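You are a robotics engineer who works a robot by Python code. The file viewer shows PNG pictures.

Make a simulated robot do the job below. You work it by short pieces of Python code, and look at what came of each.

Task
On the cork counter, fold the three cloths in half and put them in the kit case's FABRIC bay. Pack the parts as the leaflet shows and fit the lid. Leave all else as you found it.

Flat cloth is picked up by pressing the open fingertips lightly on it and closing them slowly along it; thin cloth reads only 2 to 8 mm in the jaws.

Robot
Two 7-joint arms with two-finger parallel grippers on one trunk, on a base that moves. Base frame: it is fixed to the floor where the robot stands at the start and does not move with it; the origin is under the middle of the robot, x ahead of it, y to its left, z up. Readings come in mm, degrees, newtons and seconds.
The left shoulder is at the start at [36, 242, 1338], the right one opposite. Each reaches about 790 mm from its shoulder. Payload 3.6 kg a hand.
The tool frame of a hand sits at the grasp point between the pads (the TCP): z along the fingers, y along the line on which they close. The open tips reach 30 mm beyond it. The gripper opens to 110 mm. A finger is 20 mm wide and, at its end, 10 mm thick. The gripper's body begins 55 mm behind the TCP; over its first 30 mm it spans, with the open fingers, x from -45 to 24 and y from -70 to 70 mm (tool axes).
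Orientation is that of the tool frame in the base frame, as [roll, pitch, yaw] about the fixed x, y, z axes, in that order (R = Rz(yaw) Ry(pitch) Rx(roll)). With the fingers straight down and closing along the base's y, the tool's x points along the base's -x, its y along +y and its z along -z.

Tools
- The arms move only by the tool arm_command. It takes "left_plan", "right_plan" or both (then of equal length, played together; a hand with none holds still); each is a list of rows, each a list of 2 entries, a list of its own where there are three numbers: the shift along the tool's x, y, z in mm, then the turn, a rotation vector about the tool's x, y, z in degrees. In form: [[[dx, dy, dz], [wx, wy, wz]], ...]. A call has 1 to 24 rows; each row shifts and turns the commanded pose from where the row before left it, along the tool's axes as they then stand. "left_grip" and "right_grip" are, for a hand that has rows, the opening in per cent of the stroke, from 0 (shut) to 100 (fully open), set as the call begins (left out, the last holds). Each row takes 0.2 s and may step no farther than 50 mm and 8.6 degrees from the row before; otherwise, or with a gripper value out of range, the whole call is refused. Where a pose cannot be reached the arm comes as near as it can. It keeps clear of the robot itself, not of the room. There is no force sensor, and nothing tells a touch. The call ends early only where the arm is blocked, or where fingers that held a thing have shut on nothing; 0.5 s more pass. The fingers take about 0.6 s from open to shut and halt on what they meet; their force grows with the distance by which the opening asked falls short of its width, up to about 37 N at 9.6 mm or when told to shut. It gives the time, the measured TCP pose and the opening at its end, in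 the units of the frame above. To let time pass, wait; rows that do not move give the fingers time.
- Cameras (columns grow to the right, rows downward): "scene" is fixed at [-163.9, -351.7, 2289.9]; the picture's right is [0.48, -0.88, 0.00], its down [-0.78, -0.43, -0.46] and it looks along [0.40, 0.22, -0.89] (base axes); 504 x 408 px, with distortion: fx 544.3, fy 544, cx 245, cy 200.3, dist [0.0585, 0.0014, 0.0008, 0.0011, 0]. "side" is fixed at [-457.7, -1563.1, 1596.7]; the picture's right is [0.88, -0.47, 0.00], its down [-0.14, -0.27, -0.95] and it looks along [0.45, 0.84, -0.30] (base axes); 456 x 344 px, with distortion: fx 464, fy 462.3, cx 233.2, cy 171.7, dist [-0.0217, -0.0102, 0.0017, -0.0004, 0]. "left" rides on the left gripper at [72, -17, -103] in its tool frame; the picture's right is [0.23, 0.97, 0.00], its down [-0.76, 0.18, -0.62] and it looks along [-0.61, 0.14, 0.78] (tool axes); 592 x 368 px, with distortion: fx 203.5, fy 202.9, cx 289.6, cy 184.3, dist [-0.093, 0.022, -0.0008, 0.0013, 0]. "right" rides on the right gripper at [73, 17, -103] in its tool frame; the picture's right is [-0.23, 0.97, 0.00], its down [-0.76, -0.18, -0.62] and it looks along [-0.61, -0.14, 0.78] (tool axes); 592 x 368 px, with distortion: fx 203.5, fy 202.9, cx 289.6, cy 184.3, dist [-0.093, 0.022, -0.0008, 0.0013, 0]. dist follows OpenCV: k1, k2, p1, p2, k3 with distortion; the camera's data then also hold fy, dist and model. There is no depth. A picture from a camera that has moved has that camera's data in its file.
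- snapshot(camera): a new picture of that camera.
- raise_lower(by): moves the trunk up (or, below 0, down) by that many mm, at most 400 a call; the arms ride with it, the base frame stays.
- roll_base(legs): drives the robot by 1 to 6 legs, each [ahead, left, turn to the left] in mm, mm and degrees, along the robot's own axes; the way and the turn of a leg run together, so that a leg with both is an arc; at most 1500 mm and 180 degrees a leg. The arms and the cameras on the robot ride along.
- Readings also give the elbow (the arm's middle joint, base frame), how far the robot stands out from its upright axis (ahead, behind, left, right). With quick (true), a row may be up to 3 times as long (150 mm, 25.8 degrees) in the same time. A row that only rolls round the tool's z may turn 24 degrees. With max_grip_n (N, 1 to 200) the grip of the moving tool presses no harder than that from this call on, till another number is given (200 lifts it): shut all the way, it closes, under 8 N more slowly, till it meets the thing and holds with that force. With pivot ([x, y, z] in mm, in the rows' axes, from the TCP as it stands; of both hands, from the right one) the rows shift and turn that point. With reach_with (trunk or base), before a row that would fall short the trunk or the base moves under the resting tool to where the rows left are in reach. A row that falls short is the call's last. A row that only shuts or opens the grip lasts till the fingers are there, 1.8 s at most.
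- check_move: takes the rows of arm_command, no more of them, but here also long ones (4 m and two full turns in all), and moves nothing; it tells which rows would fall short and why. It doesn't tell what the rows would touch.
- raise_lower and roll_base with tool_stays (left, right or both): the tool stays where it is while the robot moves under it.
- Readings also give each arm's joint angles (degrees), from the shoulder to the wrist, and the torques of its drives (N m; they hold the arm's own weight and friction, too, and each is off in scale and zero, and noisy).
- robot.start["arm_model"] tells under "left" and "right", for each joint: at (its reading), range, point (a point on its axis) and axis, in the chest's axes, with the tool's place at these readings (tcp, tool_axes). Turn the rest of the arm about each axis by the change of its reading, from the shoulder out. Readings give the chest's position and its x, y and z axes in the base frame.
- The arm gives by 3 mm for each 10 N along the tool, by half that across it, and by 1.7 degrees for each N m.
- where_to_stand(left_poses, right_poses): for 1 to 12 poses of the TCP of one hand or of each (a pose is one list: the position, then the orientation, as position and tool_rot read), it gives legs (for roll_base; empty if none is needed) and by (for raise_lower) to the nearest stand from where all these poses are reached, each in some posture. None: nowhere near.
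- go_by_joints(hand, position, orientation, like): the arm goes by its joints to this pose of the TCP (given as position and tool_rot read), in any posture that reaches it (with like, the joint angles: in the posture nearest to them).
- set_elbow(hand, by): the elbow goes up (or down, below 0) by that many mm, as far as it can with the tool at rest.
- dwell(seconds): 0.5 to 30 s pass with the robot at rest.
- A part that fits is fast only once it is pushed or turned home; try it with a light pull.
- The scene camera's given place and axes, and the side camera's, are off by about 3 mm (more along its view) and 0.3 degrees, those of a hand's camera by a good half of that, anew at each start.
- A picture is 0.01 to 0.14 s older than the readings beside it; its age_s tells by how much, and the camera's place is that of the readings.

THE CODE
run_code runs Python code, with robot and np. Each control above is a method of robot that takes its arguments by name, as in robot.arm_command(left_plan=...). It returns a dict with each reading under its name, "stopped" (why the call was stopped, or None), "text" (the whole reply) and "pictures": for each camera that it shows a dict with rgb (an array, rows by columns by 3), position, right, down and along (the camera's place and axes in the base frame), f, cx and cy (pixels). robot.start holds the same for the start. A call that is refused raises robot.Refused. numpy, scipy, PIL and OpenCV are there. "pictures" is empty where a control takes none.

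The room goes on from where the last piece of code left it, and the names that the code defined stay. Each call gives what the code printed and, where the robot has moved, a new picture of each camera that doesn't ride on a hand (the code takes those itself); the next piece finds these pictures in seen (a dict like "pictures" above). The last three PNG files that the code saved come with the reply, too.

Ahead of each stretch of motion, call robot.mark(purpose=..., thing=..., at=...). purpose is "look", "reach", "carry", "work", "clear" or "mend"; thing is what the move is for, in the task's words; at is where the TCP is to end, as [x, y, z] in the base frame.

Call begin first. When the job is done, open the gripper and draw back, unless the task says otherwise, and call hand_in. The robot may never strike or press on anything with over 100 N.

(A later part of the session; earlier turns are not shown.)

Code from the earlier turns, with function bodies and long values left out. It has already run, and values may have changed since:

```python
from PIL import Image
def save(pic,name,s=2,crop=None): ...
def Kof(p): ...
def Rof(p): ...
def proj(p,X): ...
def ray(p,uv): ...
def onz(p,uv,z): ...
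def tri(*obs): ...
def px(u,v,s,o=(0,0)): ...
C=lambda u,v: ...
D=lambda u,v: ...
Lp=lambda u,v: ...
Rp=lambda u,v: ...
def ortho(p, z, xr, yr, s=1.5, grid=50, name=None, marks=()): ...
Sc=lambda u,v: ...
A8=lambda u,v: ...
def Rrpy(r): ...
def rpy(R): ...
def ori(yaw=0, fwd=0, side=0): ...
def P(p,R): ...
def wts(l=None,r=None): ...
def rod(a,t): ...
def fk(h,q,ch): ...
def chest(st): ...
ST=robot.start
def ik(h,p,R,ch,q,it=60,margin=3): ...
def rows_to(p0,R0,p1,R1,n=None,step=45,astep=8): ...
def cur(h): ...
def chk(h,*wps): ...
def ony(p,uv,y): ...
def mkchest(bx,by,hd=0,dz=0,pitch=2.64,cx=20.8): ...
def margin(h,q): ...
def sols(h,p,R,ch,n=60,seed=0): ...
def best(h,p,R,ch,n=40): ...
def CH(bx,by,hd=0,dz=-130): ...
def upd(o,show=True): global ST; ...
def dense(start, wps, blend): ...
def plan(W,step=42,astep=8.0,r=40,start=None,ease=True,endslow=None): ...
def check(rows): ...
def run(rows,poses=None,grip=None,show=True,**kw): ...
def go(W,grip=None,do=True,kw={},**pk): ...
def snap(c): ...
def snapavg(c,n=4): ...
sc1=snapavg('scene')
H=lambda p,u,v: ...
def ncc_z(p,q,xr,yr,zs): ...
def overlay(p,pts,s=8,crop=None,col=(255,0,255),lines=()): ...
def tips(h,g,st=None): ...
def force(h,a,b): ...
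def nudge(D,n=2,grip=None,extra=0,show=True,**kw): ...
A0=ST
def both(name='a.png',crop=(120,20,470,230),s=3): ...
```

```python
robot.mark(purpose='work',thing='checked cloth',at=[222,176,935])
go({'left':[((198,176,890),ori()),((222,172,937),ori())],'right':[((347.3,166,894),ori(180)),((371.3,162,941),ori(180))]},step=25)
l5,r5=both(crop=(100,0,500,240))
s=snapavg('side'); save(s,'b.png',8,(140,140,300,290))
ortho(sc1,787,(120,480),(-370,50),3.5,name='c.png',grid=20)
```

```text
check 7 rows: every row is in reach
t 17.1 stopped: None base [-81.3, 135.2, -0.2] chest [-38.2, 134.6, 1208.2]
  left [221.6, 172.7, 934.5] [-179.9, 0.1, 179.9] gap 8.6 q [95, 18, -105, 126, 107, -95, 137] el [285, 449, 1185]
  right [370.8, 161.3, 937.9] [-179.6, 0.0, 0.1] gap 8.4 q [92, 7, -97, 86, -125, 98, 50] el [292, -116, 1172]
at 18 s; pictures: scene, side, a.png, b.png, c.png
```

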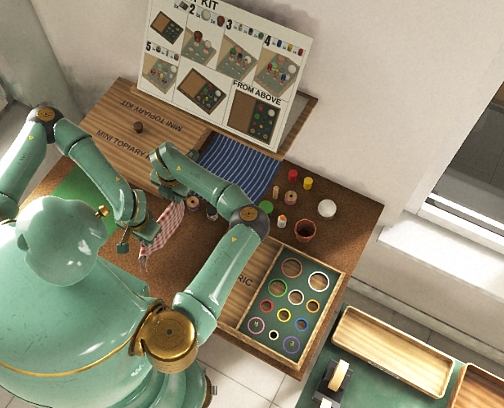

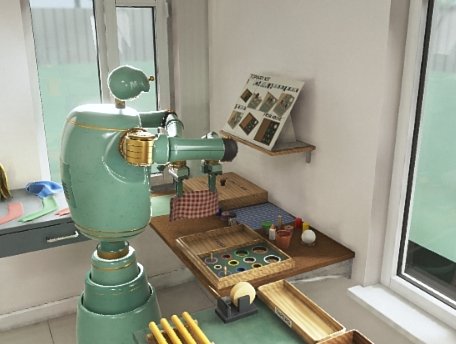

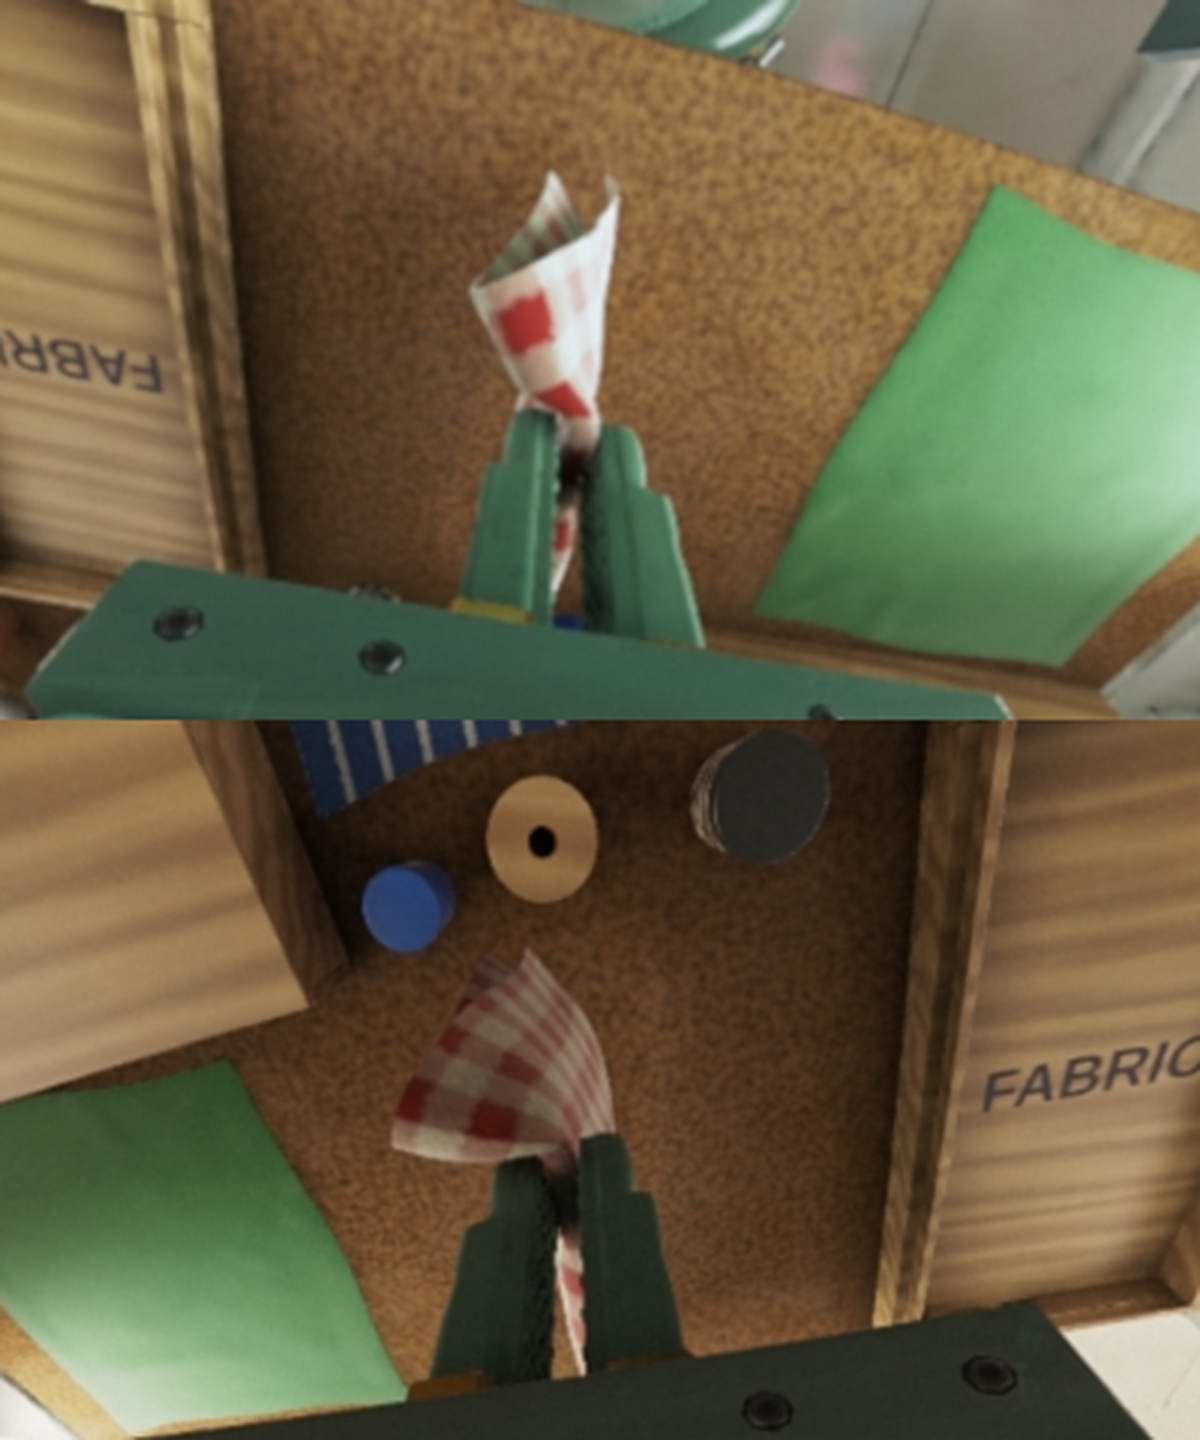

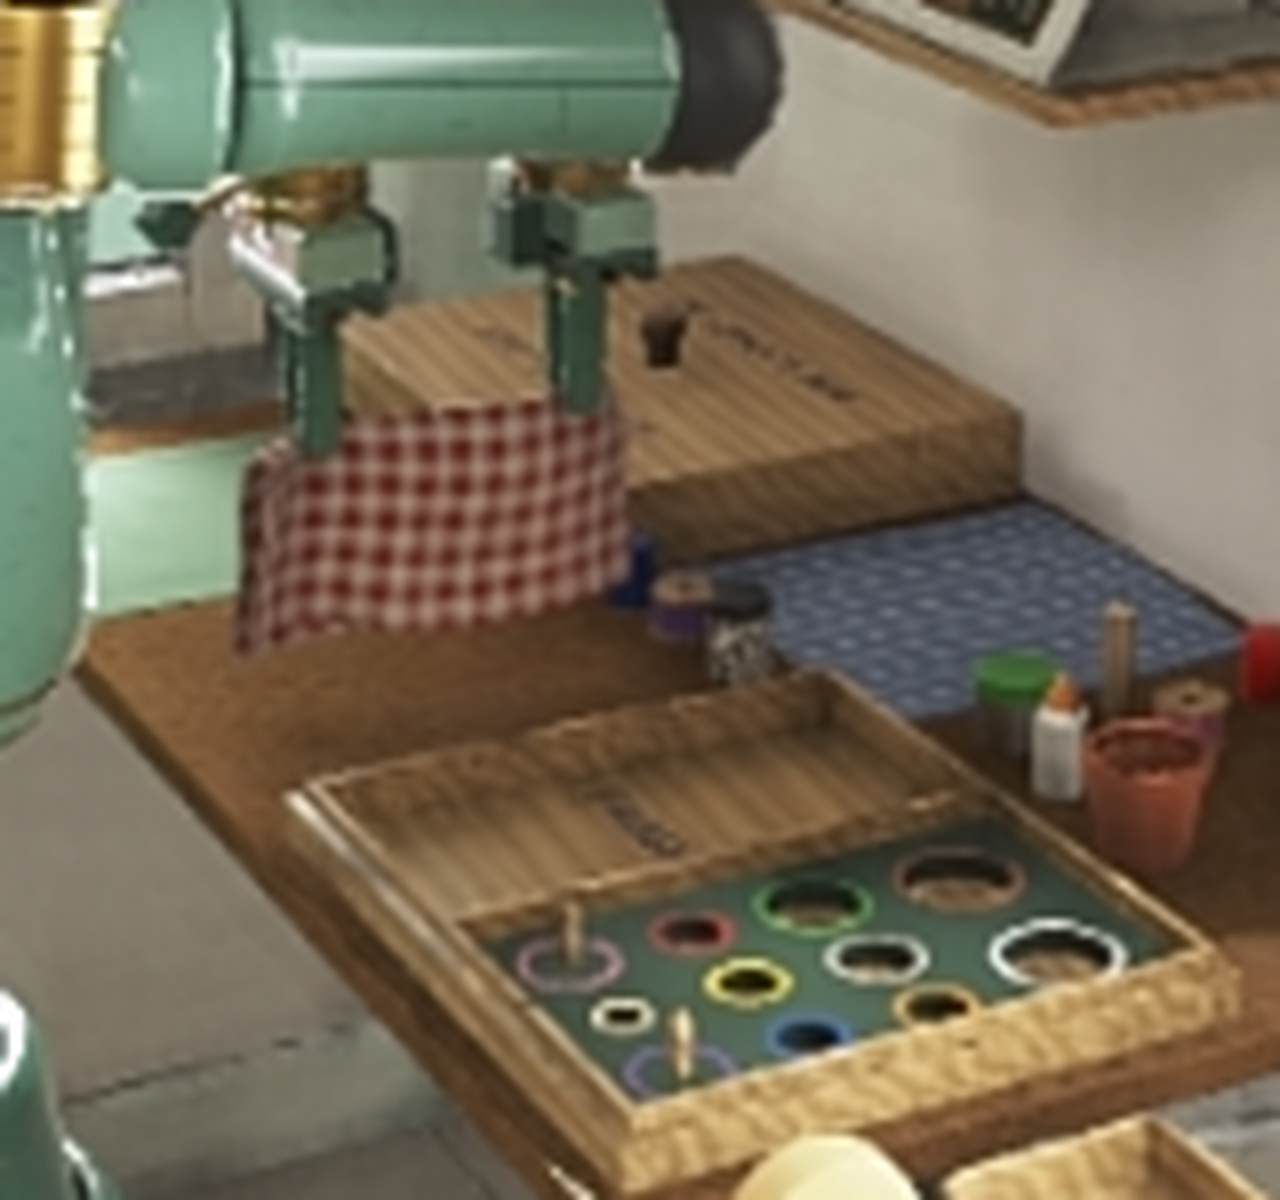

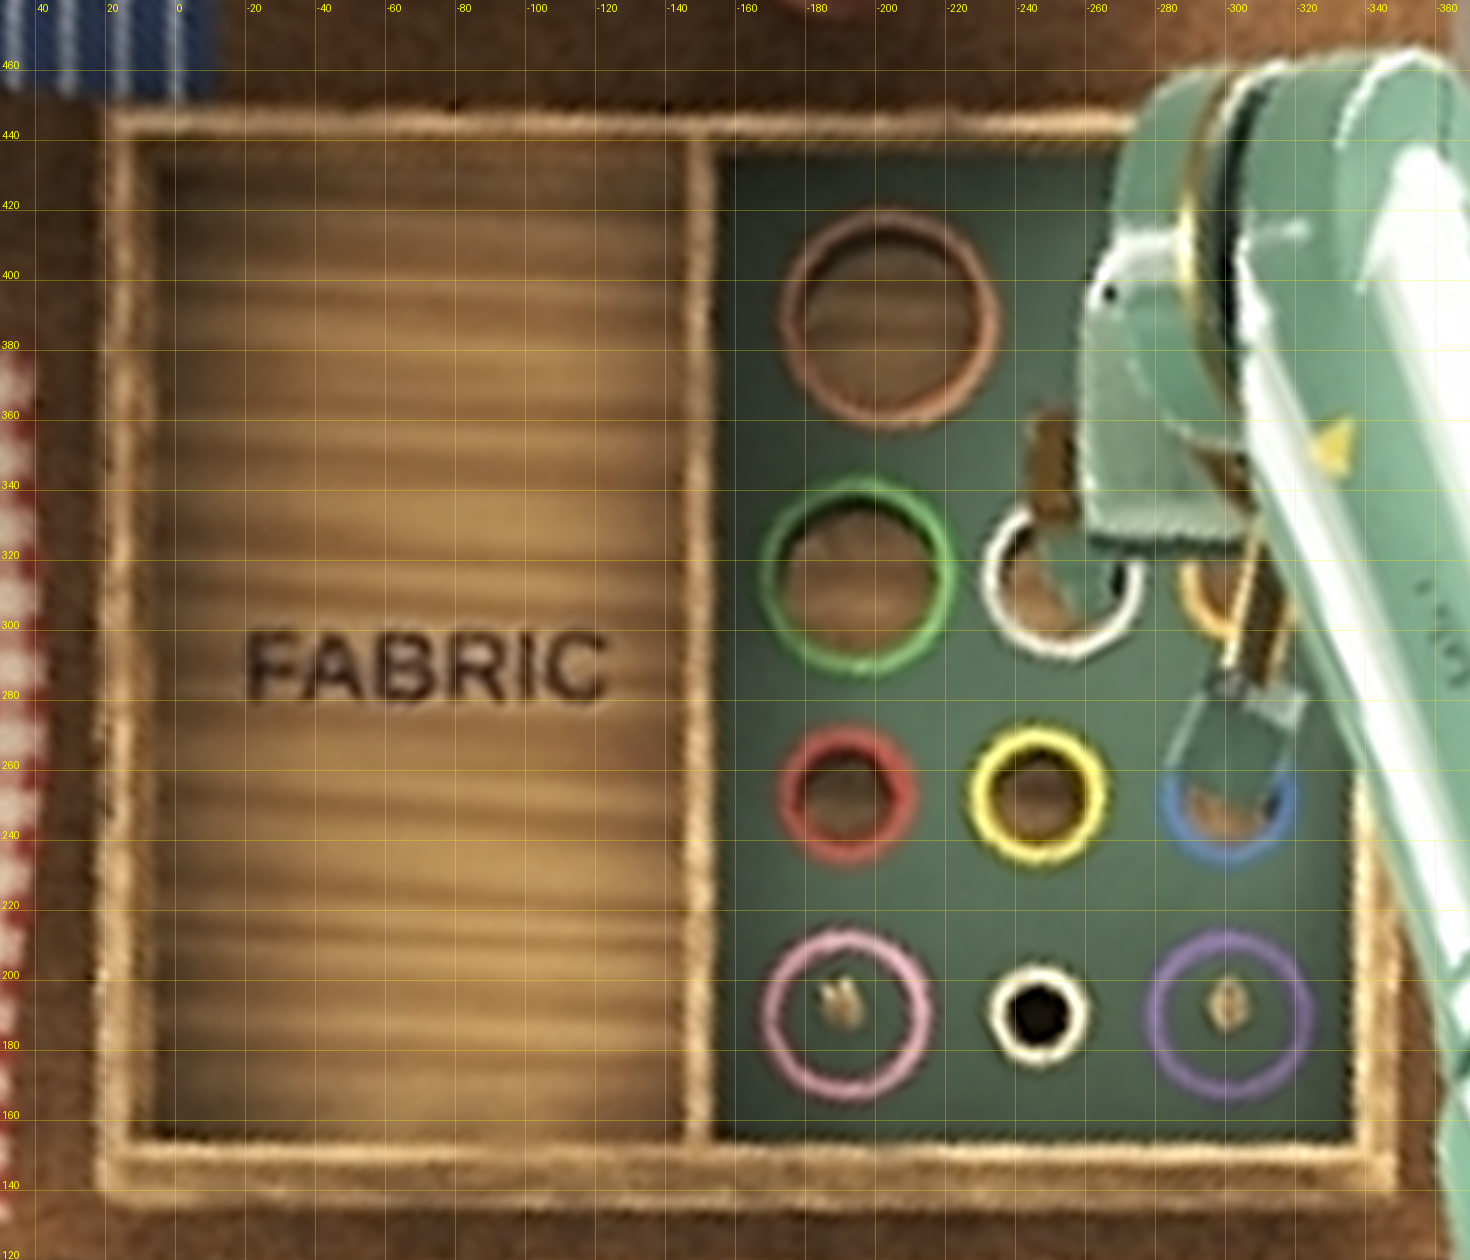

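```python
robot.mark(purpose='carry',thing='checked cloth',at=[222,-115,800])
o=nudge({'left':(0,-15,25),'right':(0,-15,25)},n=1)
o=upd(robot.roll_base(legs=[[0,-165,0]]))
l6=snap('left');r6=snap('right'); s=snapavg('side'); save(s,'b.png',8,(140,140,300,290))
a=ortho(l6,790,(120,470),(-200,60),3,20); b=ortho(r6,795,(120,470),(-200,60),3,20)
Image.fromarray(np.hstack([np.array(a),np.array(b)])).save('a.png')
print(ncc_z(l6,l5,(170,215),(-120,0),range(755,770,1)))
```

```text
left moved [ -0.8 -15.5  25.2] at [220.8, 157.2, 959.7] [-180.0, 0.1, 180.0] gap 8.6 dF [-1.2  2.3 -0.2]
right moved [  0.  -14.1  25.1] at [370.8, 147.2, 963.0] [-179.5, 0.0, 0.1] gap 8.4 dF [ 0.1  2.9 -2.8]
t 20.0 stopped: None base [-85.2, -23.9, -0.1] chest [-37.9, -23.9, 1208.4]
  left [221.4, -0.6, 959.5] [-179.8, 0.1, -179.8] gap 8.6 q [99, 16, -103, 125, 112, -95, 138] el [288, 274, 1207]
  right [370.6, -11.2, 963.1] [-179.6, 0.0, 0.3] gap 8.4 q [95, 10, -96, 90, -123, 100, 50] el [294, -291, 1188]
[(755, 0.629, (-3.0, -7.0)), (756, 0.609, (-3.0, -7.0)), (757, 0.578, (-3.0, -7.0)), (758, 0.536, (-3.0, -7.0)), (759, 0.488, (-3.0, -7.0)), (760, 0.44, (-3.0, -7.0)), (761, 0.402, (-3.0, -7.0)), (762, 0.393, (-3.0, 6.0)), (763, 0.389, (-3.0, 5.5)), (764, 0.389, (-3.0, -7.0)), (765, 0.406, (-3.0, -7.0)), (766, 0.423, (-3.0, -7.0)), (767, 0.438, (-3.0, -7.0)), (768, 0.45, (-3.0, -7.0)), (769, 0.46, (-3.0, -7.0))]
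at 20 s; pictures: scene, side, b.png, a.png
```

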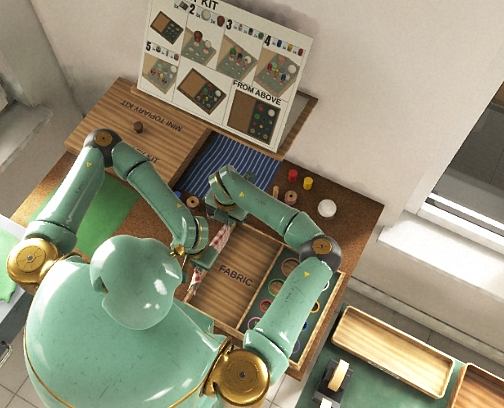

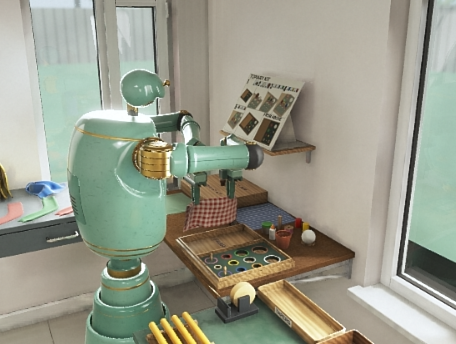

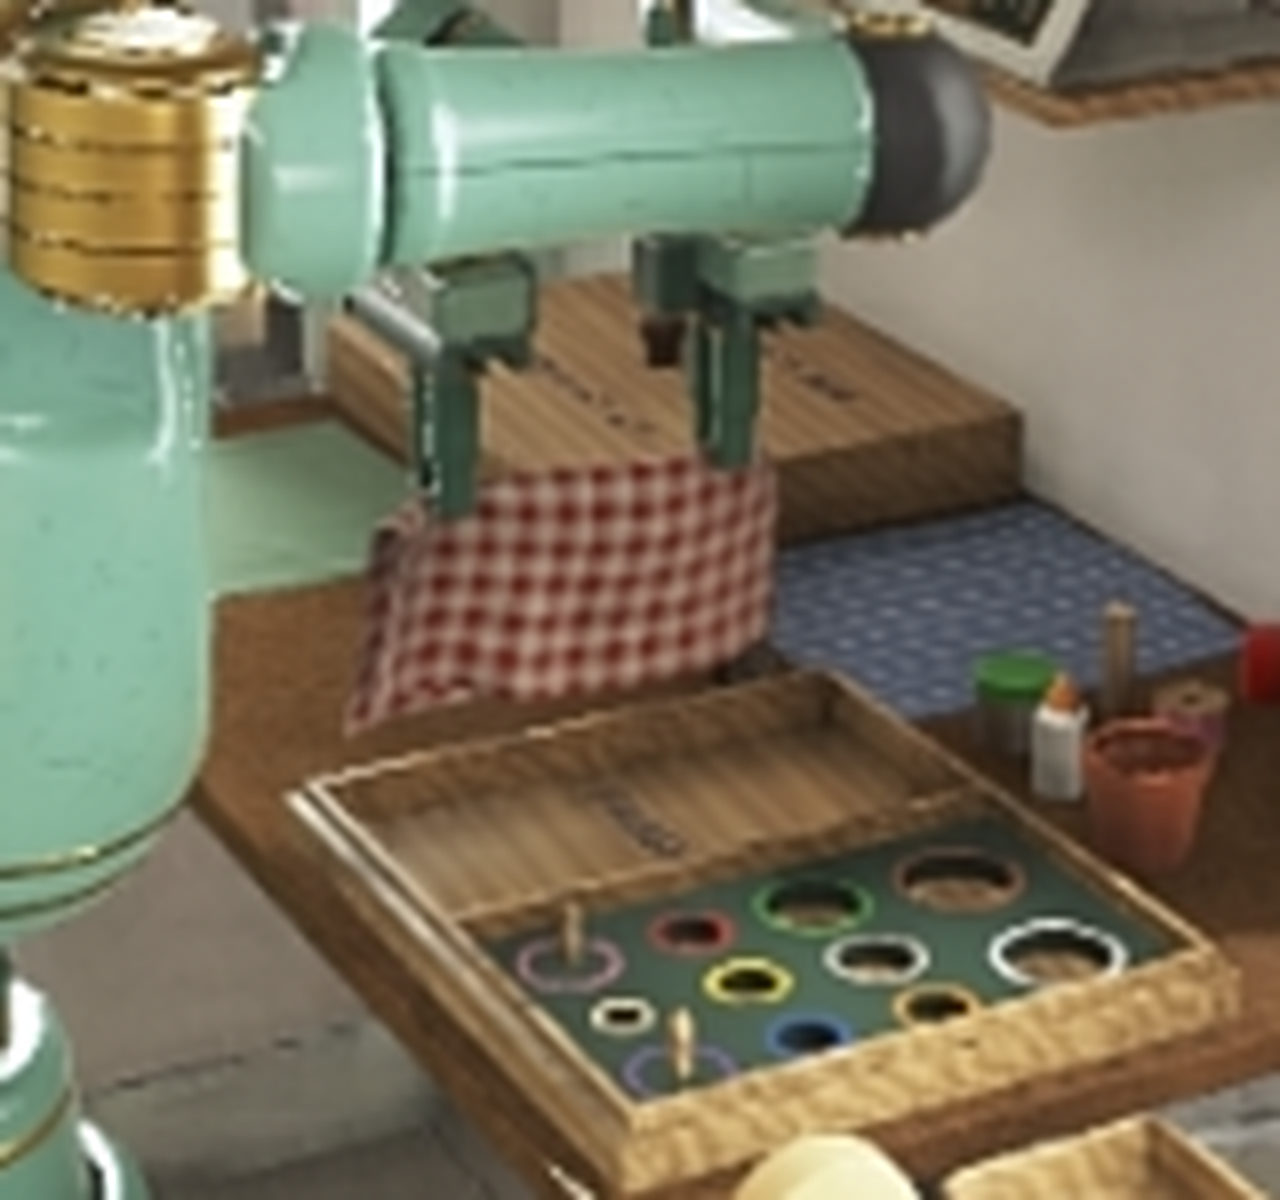

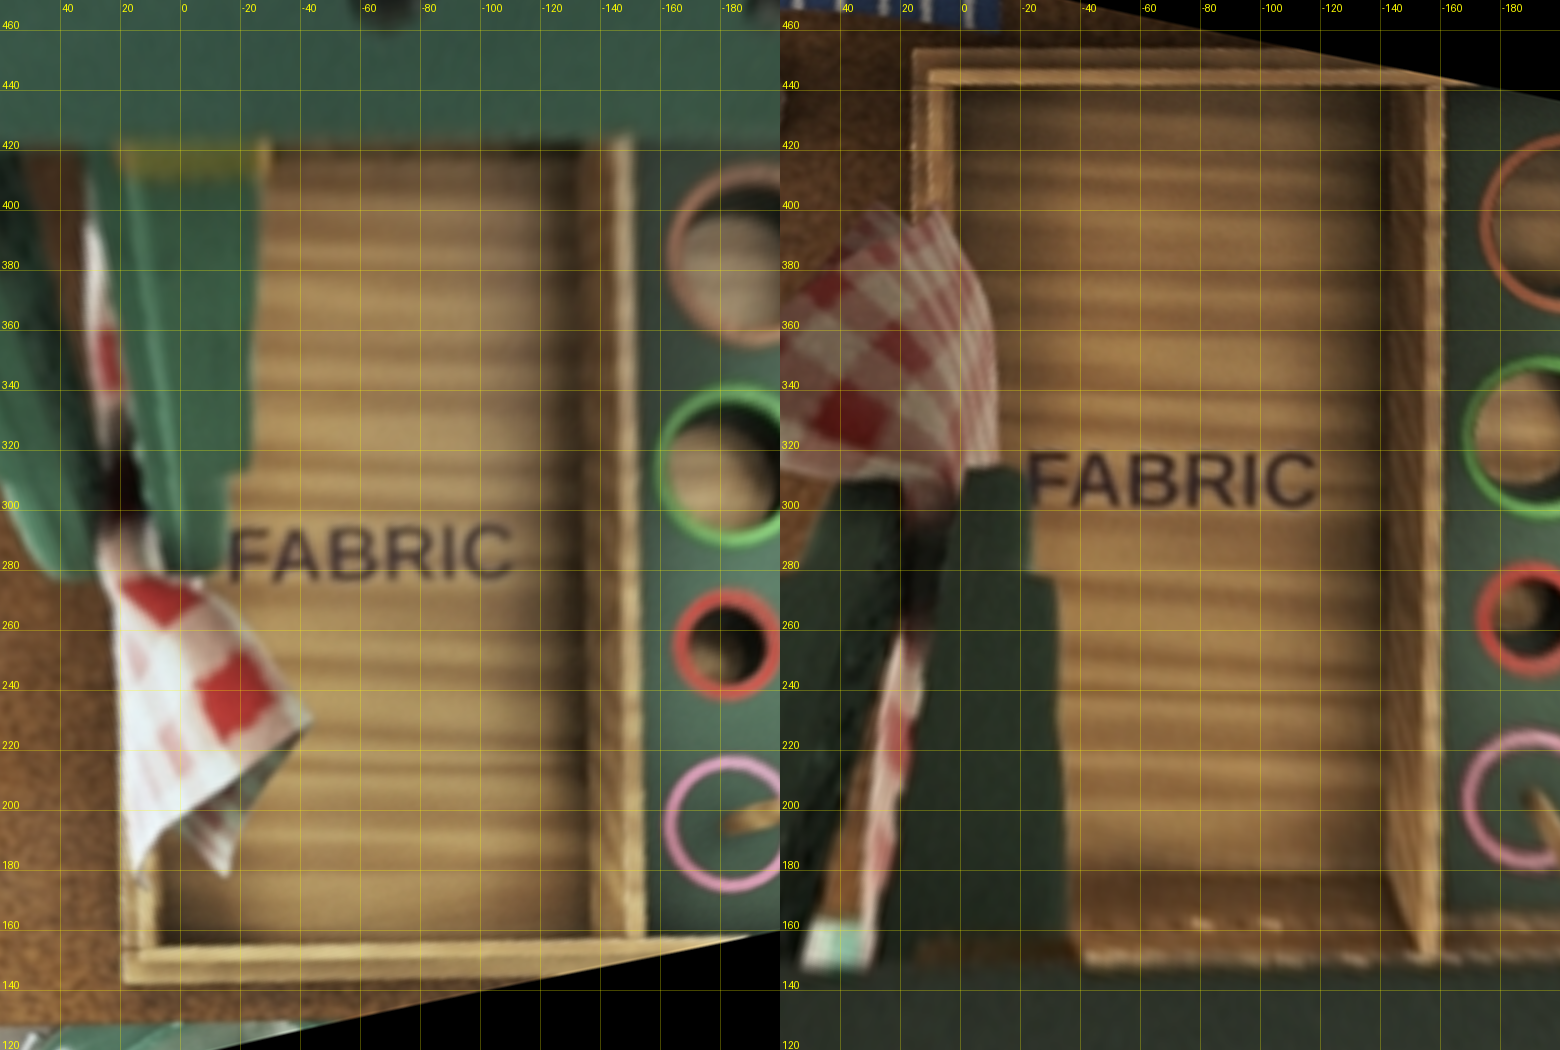

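```python
def layW(xl,xr,path,dy=-7,dz=4):
    return {'left':[((xl,y,z),ori(0,0,t)) for y,z,t in path],'right':[((xr,y+dy,z+dz),ori(180,0,t)) for y,z,t in path]}
W=layW(222,372,[(-24,900,0),(-78,862,8),(-118,806,15)])
rows,poses=plan(W,step=18,r=25); check(rows)
```

```text
check 12 rows: every row is in reach
at 24 s; pictures: scene, side
```

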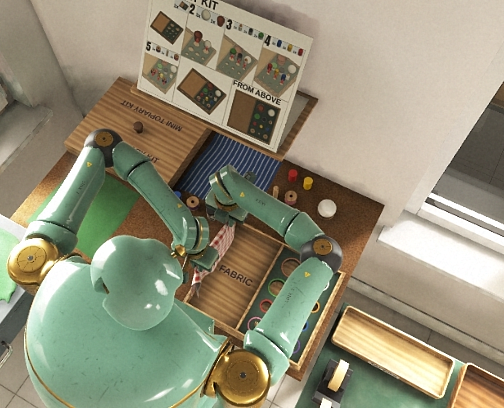

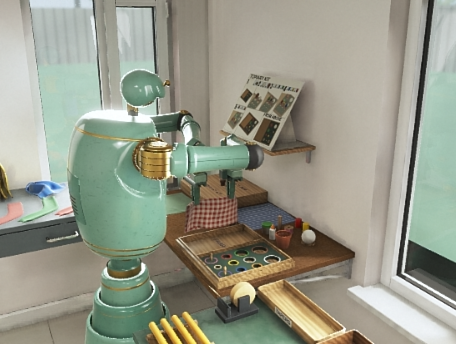

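```python
run(rows,poses)
l7,r7=both(crop=(60,0,540,240),s=2.8); s=snapavg('side'); save(s,'b.png',8,(140,160,300,290))
```

```text
t 26.7 stopped: None base [-85.2, -23.6, -0.1] chest [-38.2, -25.5, 1209.0]
  left [221.8, -119.4, 806.0] [165.0, 0.0, 180.0] gap 8.6 q [79, -18, -115, 78, 110, -99, 132] el [251, 96, 1105]
  right [371.2, -126.0, 808.9] [-164.9, 0.1, 0.0] gap 8.4 q [72, 33, -95, 94, -125, 70, 43] el [232, -412, 1086]
at 27 s; pictures: scene, side, a.png, b.png
```

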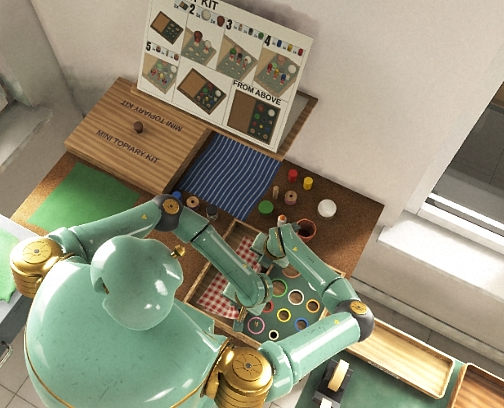

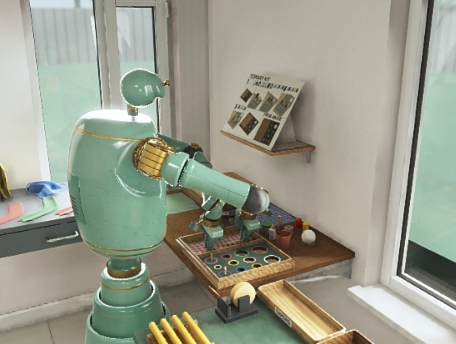

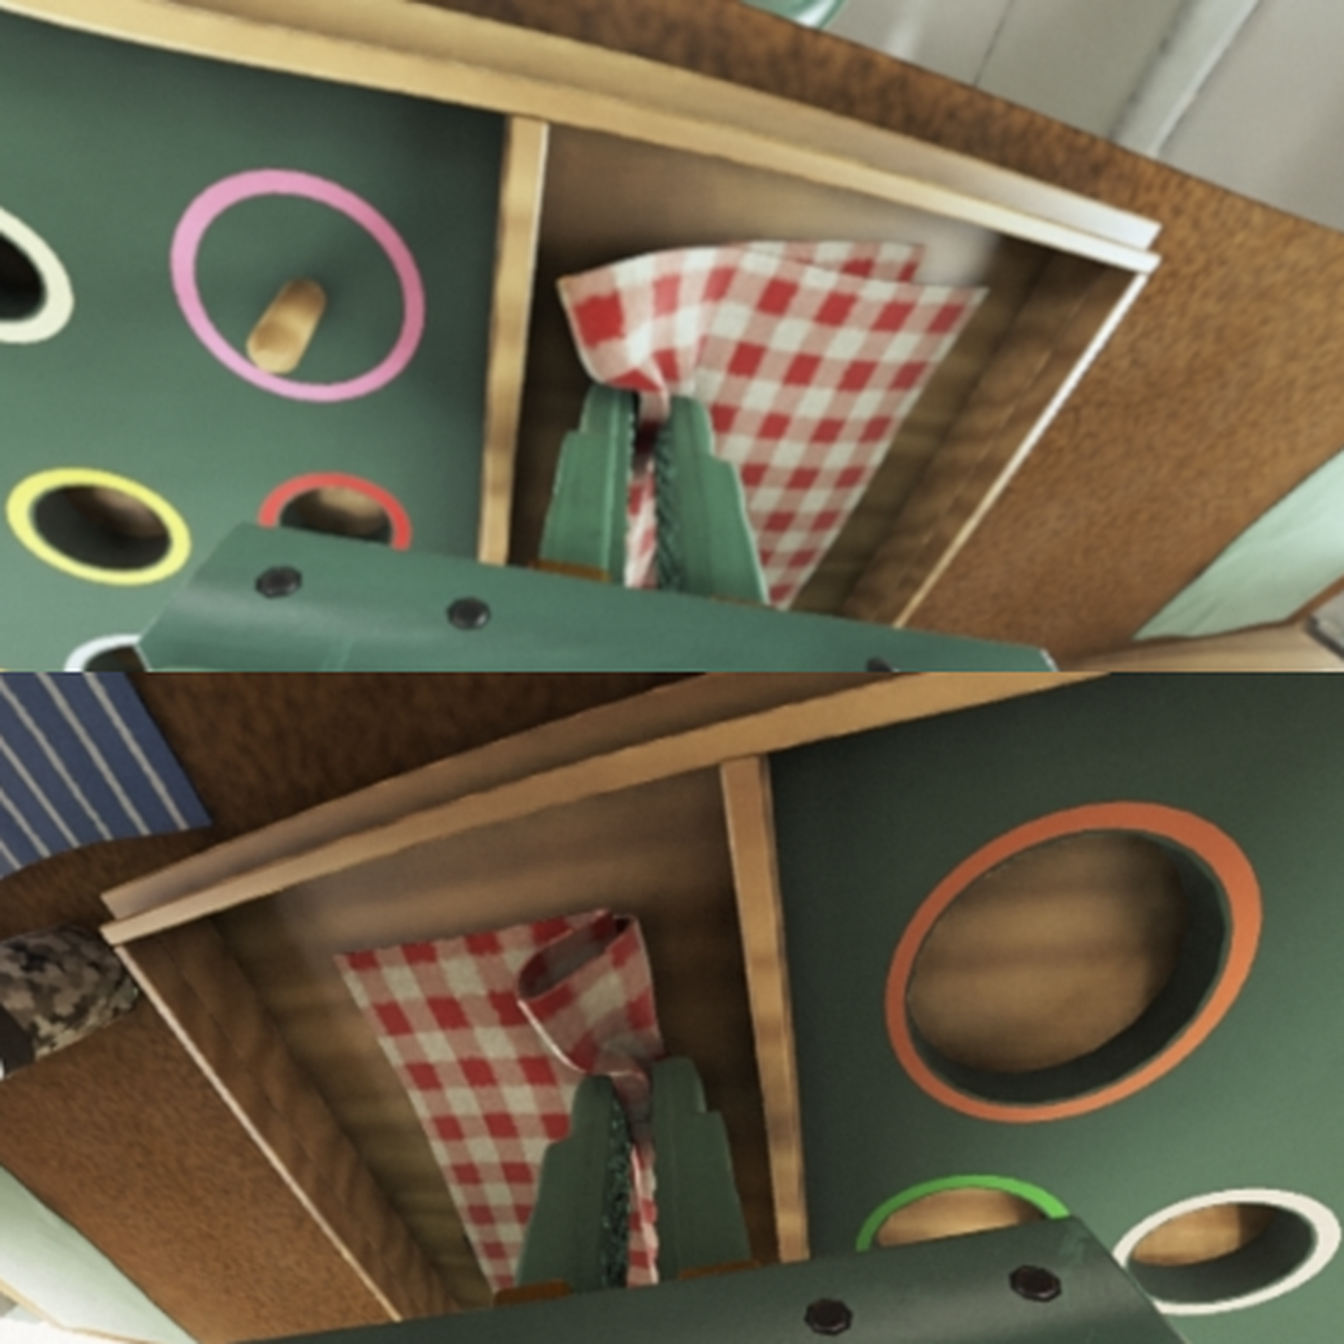

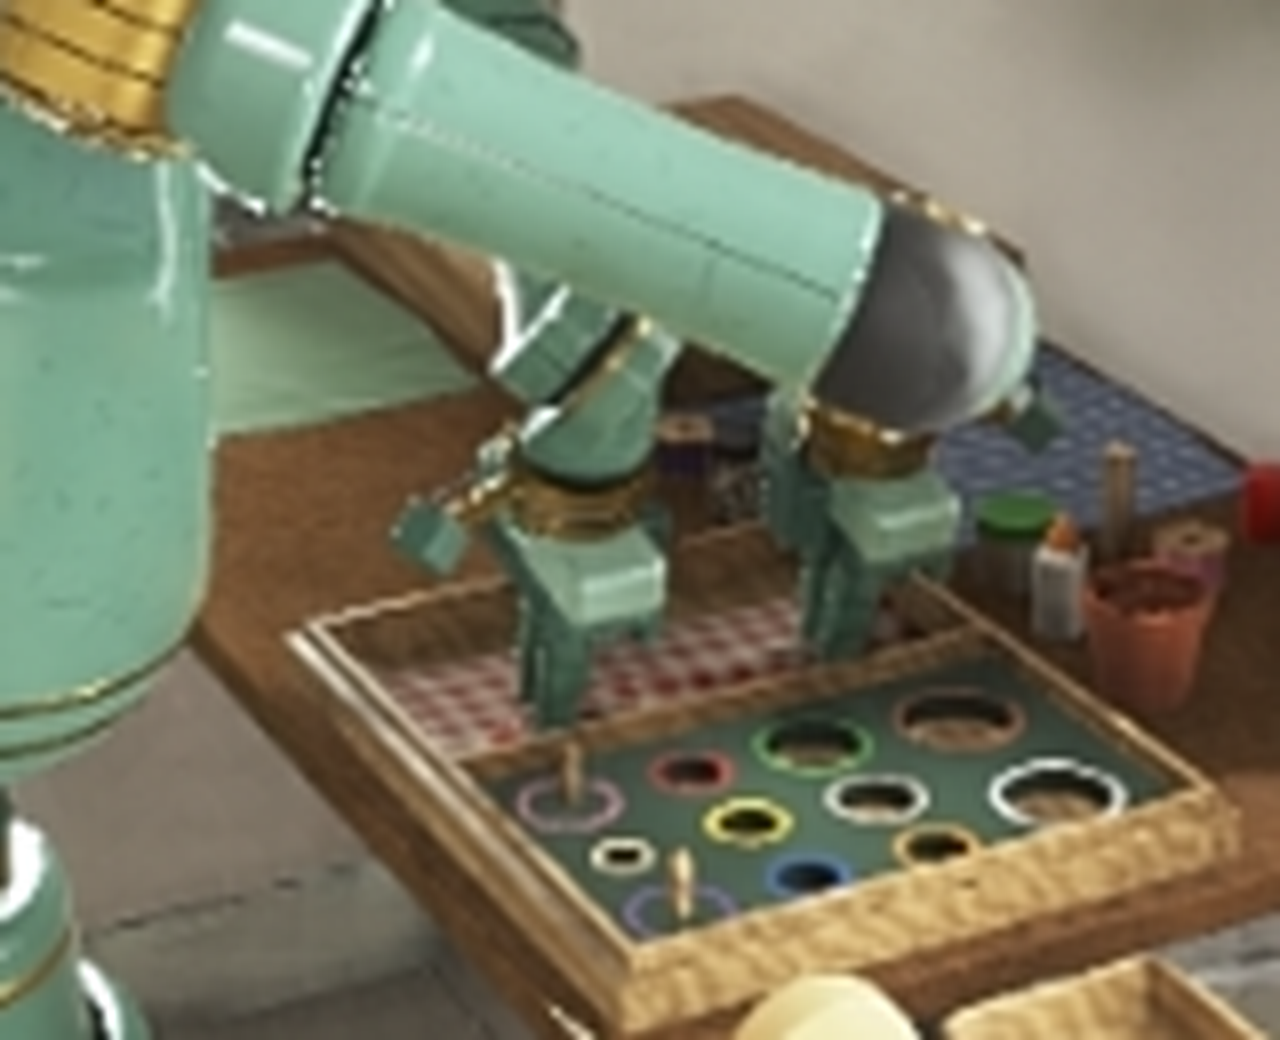

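```python
go({'right':[((372,-132,812),ori(180,0,28))]},astep=7)
l,r=both('b.png',crop=(60,0,540,240),s=2)
robot.mark(purpose='clear',thing='checked cloth',at=[222,-100,930])
o=nudge({'left':(0,0,0),'right':(0,0,0)},n=1,grip={'left':19,'right':19})
l,r=both(crop=(60,0,540,240),s=2.8)
```

```text
check 3 rows: every row is in reach
t 27.7 stopped: None base [-85.2, -23.6, -0.1] chest [-38.2, -25.6, 1209.0]
  left [222.2, -119.3, 806.1] [165.0, 0.1, 180.0] gap 8.6 q [79, -18, -115, 78, 110, -99, 132] el [251, 96, 1105]
  right [372.0, -131.8, 812.3] [-152.2, -0.1, 0.3] gap 8.2 q [66, 39, -88, 94, -114, 60, 33] el [205, -439, 1071]
left moved [0.1 0.4 0.1] at [222.3, -118.9, 806.2] [164.9, 0.0, 180.0] gap 18.7 dF [-4.1 -2.1 -1.4]
right moved [0.2 0.1 0.5] at [372.2, -131.7, 812.8] [-152.2, -0.1, -0.2] gap 19.1 dF [ 3.2 -1.5  0.7]
at 29 s; pictures: scene, side, b.png, a.png
```

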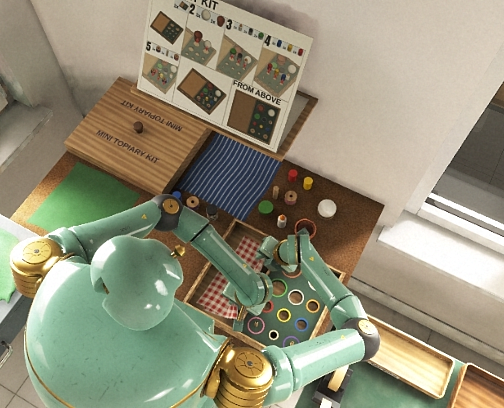

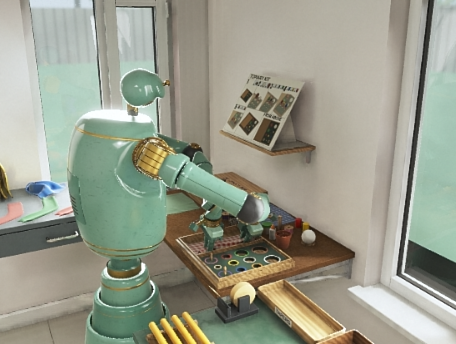

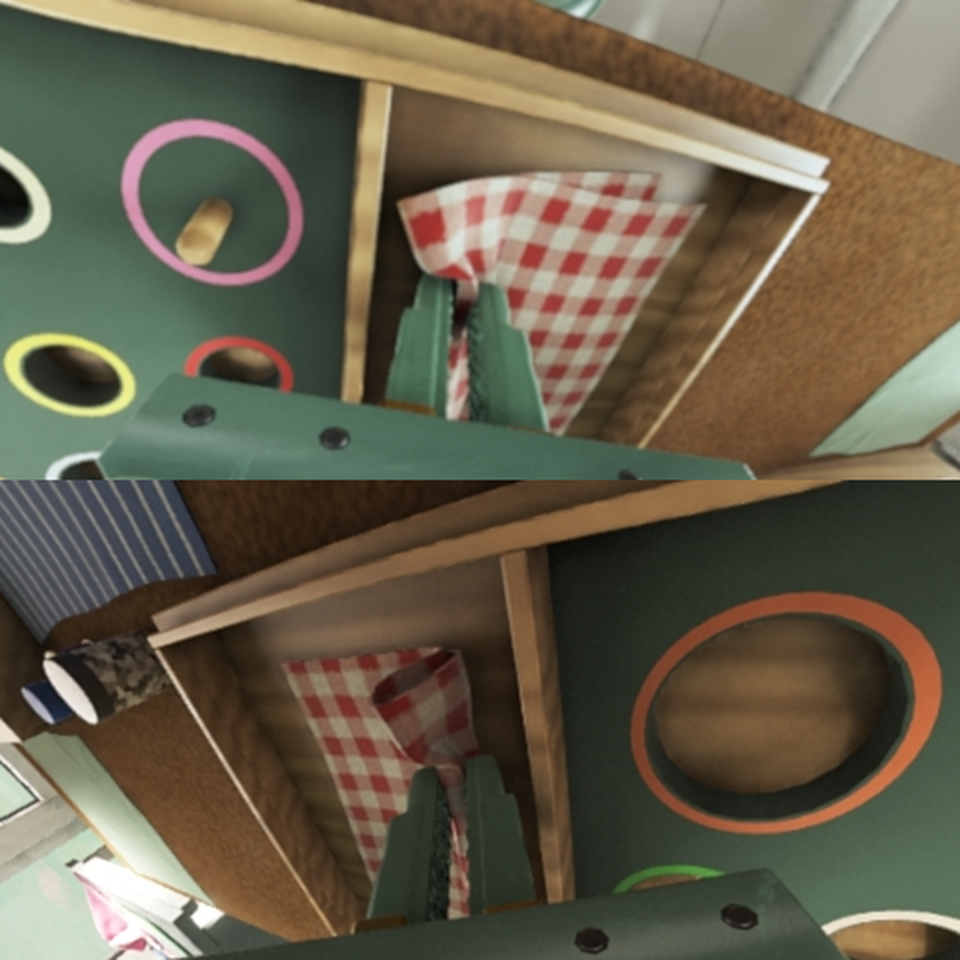

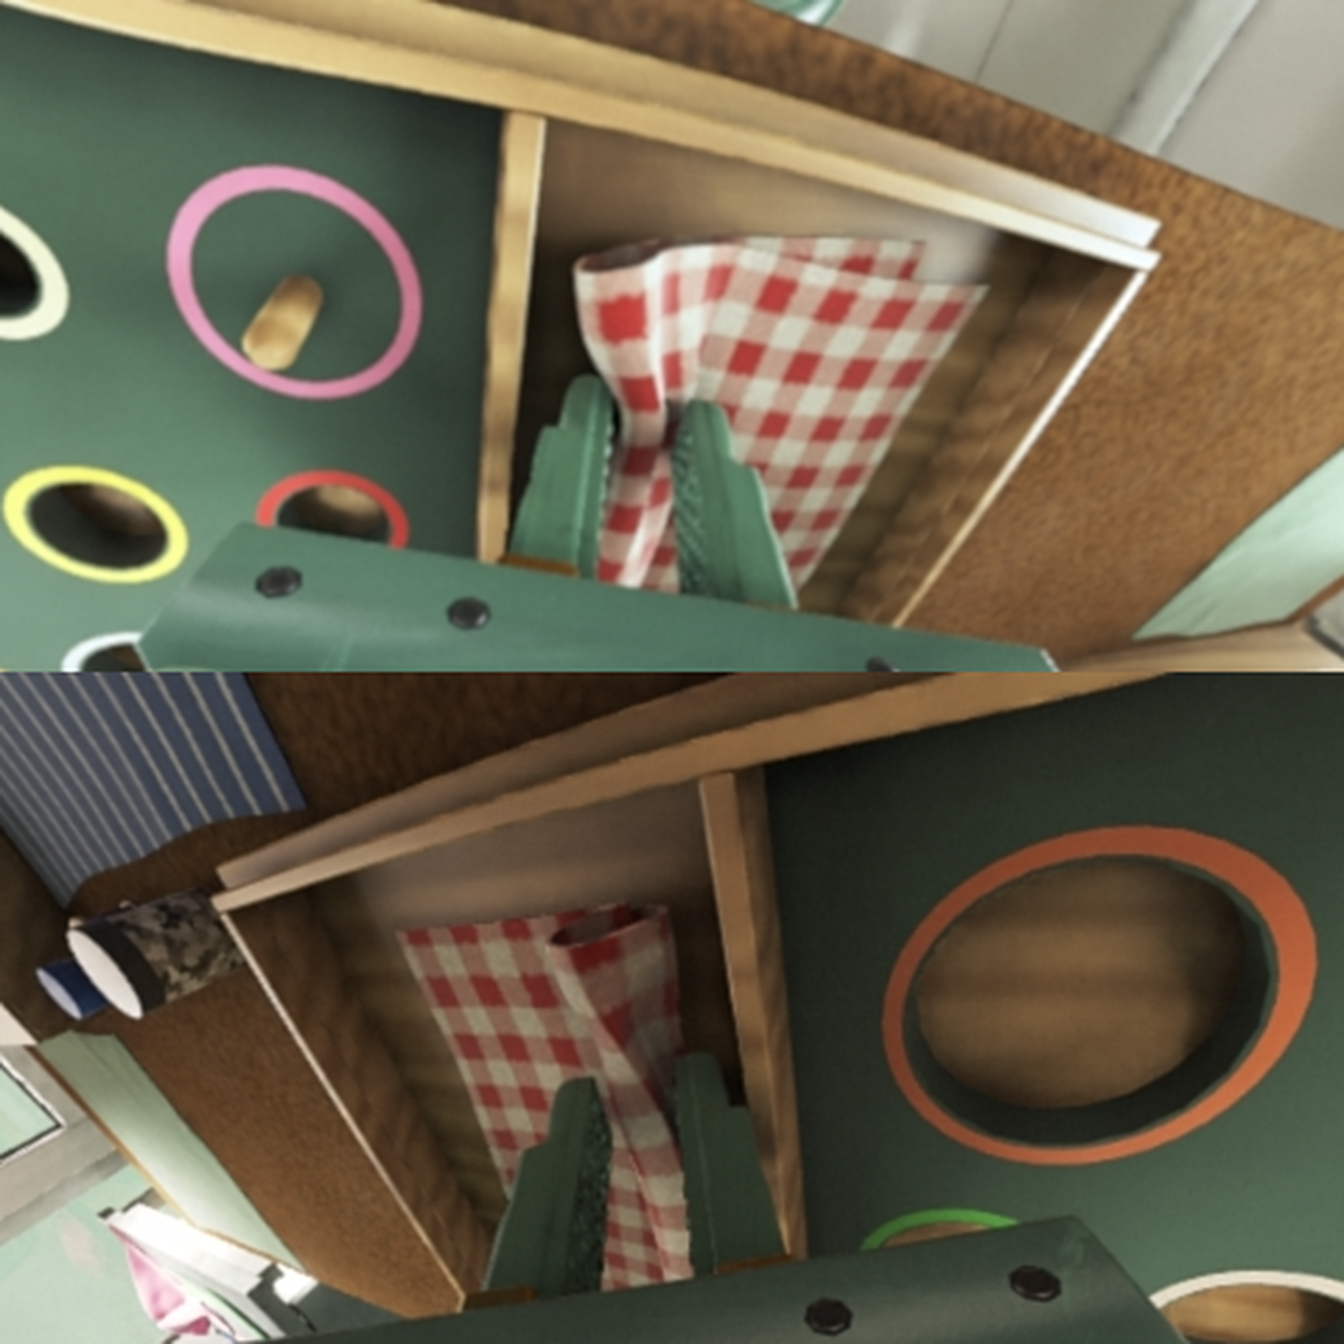

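```python
go({'left':[((222,-124,835),ori(0,0,14)),((210,-40,900),ori())],'right':[((374,-146,835),ori(180,0,22)),((385,-110,850),ori(180,0,5))]},step=30,r=15)
l8,r8=both('b.png',crop=(60,0,540,240),s=2.8)
a=ortho(l8,768,(120,470),(-200,60),3,20); b=ortho(r8,772,(120,470),(-200,60),3,20)
Image.fromarray(np.hstack([np.array(a),np.array(b)])).save('a.png')
```

```text
check 6 rows: every row is in reach
t 30.7 stopped: None base [-85.2, -23.6, -0.1] chest [-37.9, -25.7, 1208.2]
  left [210.5, -40.7, 899.7] [-180.0, 0.1, 179.7] gap 18.7 q [90, 7, -107, 117, 103, -93, 140] el [290, 229, 1158]
  right [385.1, -110.8, 850.4] [-174.8, -0.1, -0.1] gap 19.1 q [81, 26, -98, 93, -128, 84, 45] el [262, -378, 1120]
at 31 s; pictures: scene, side, b.png, a.png
```

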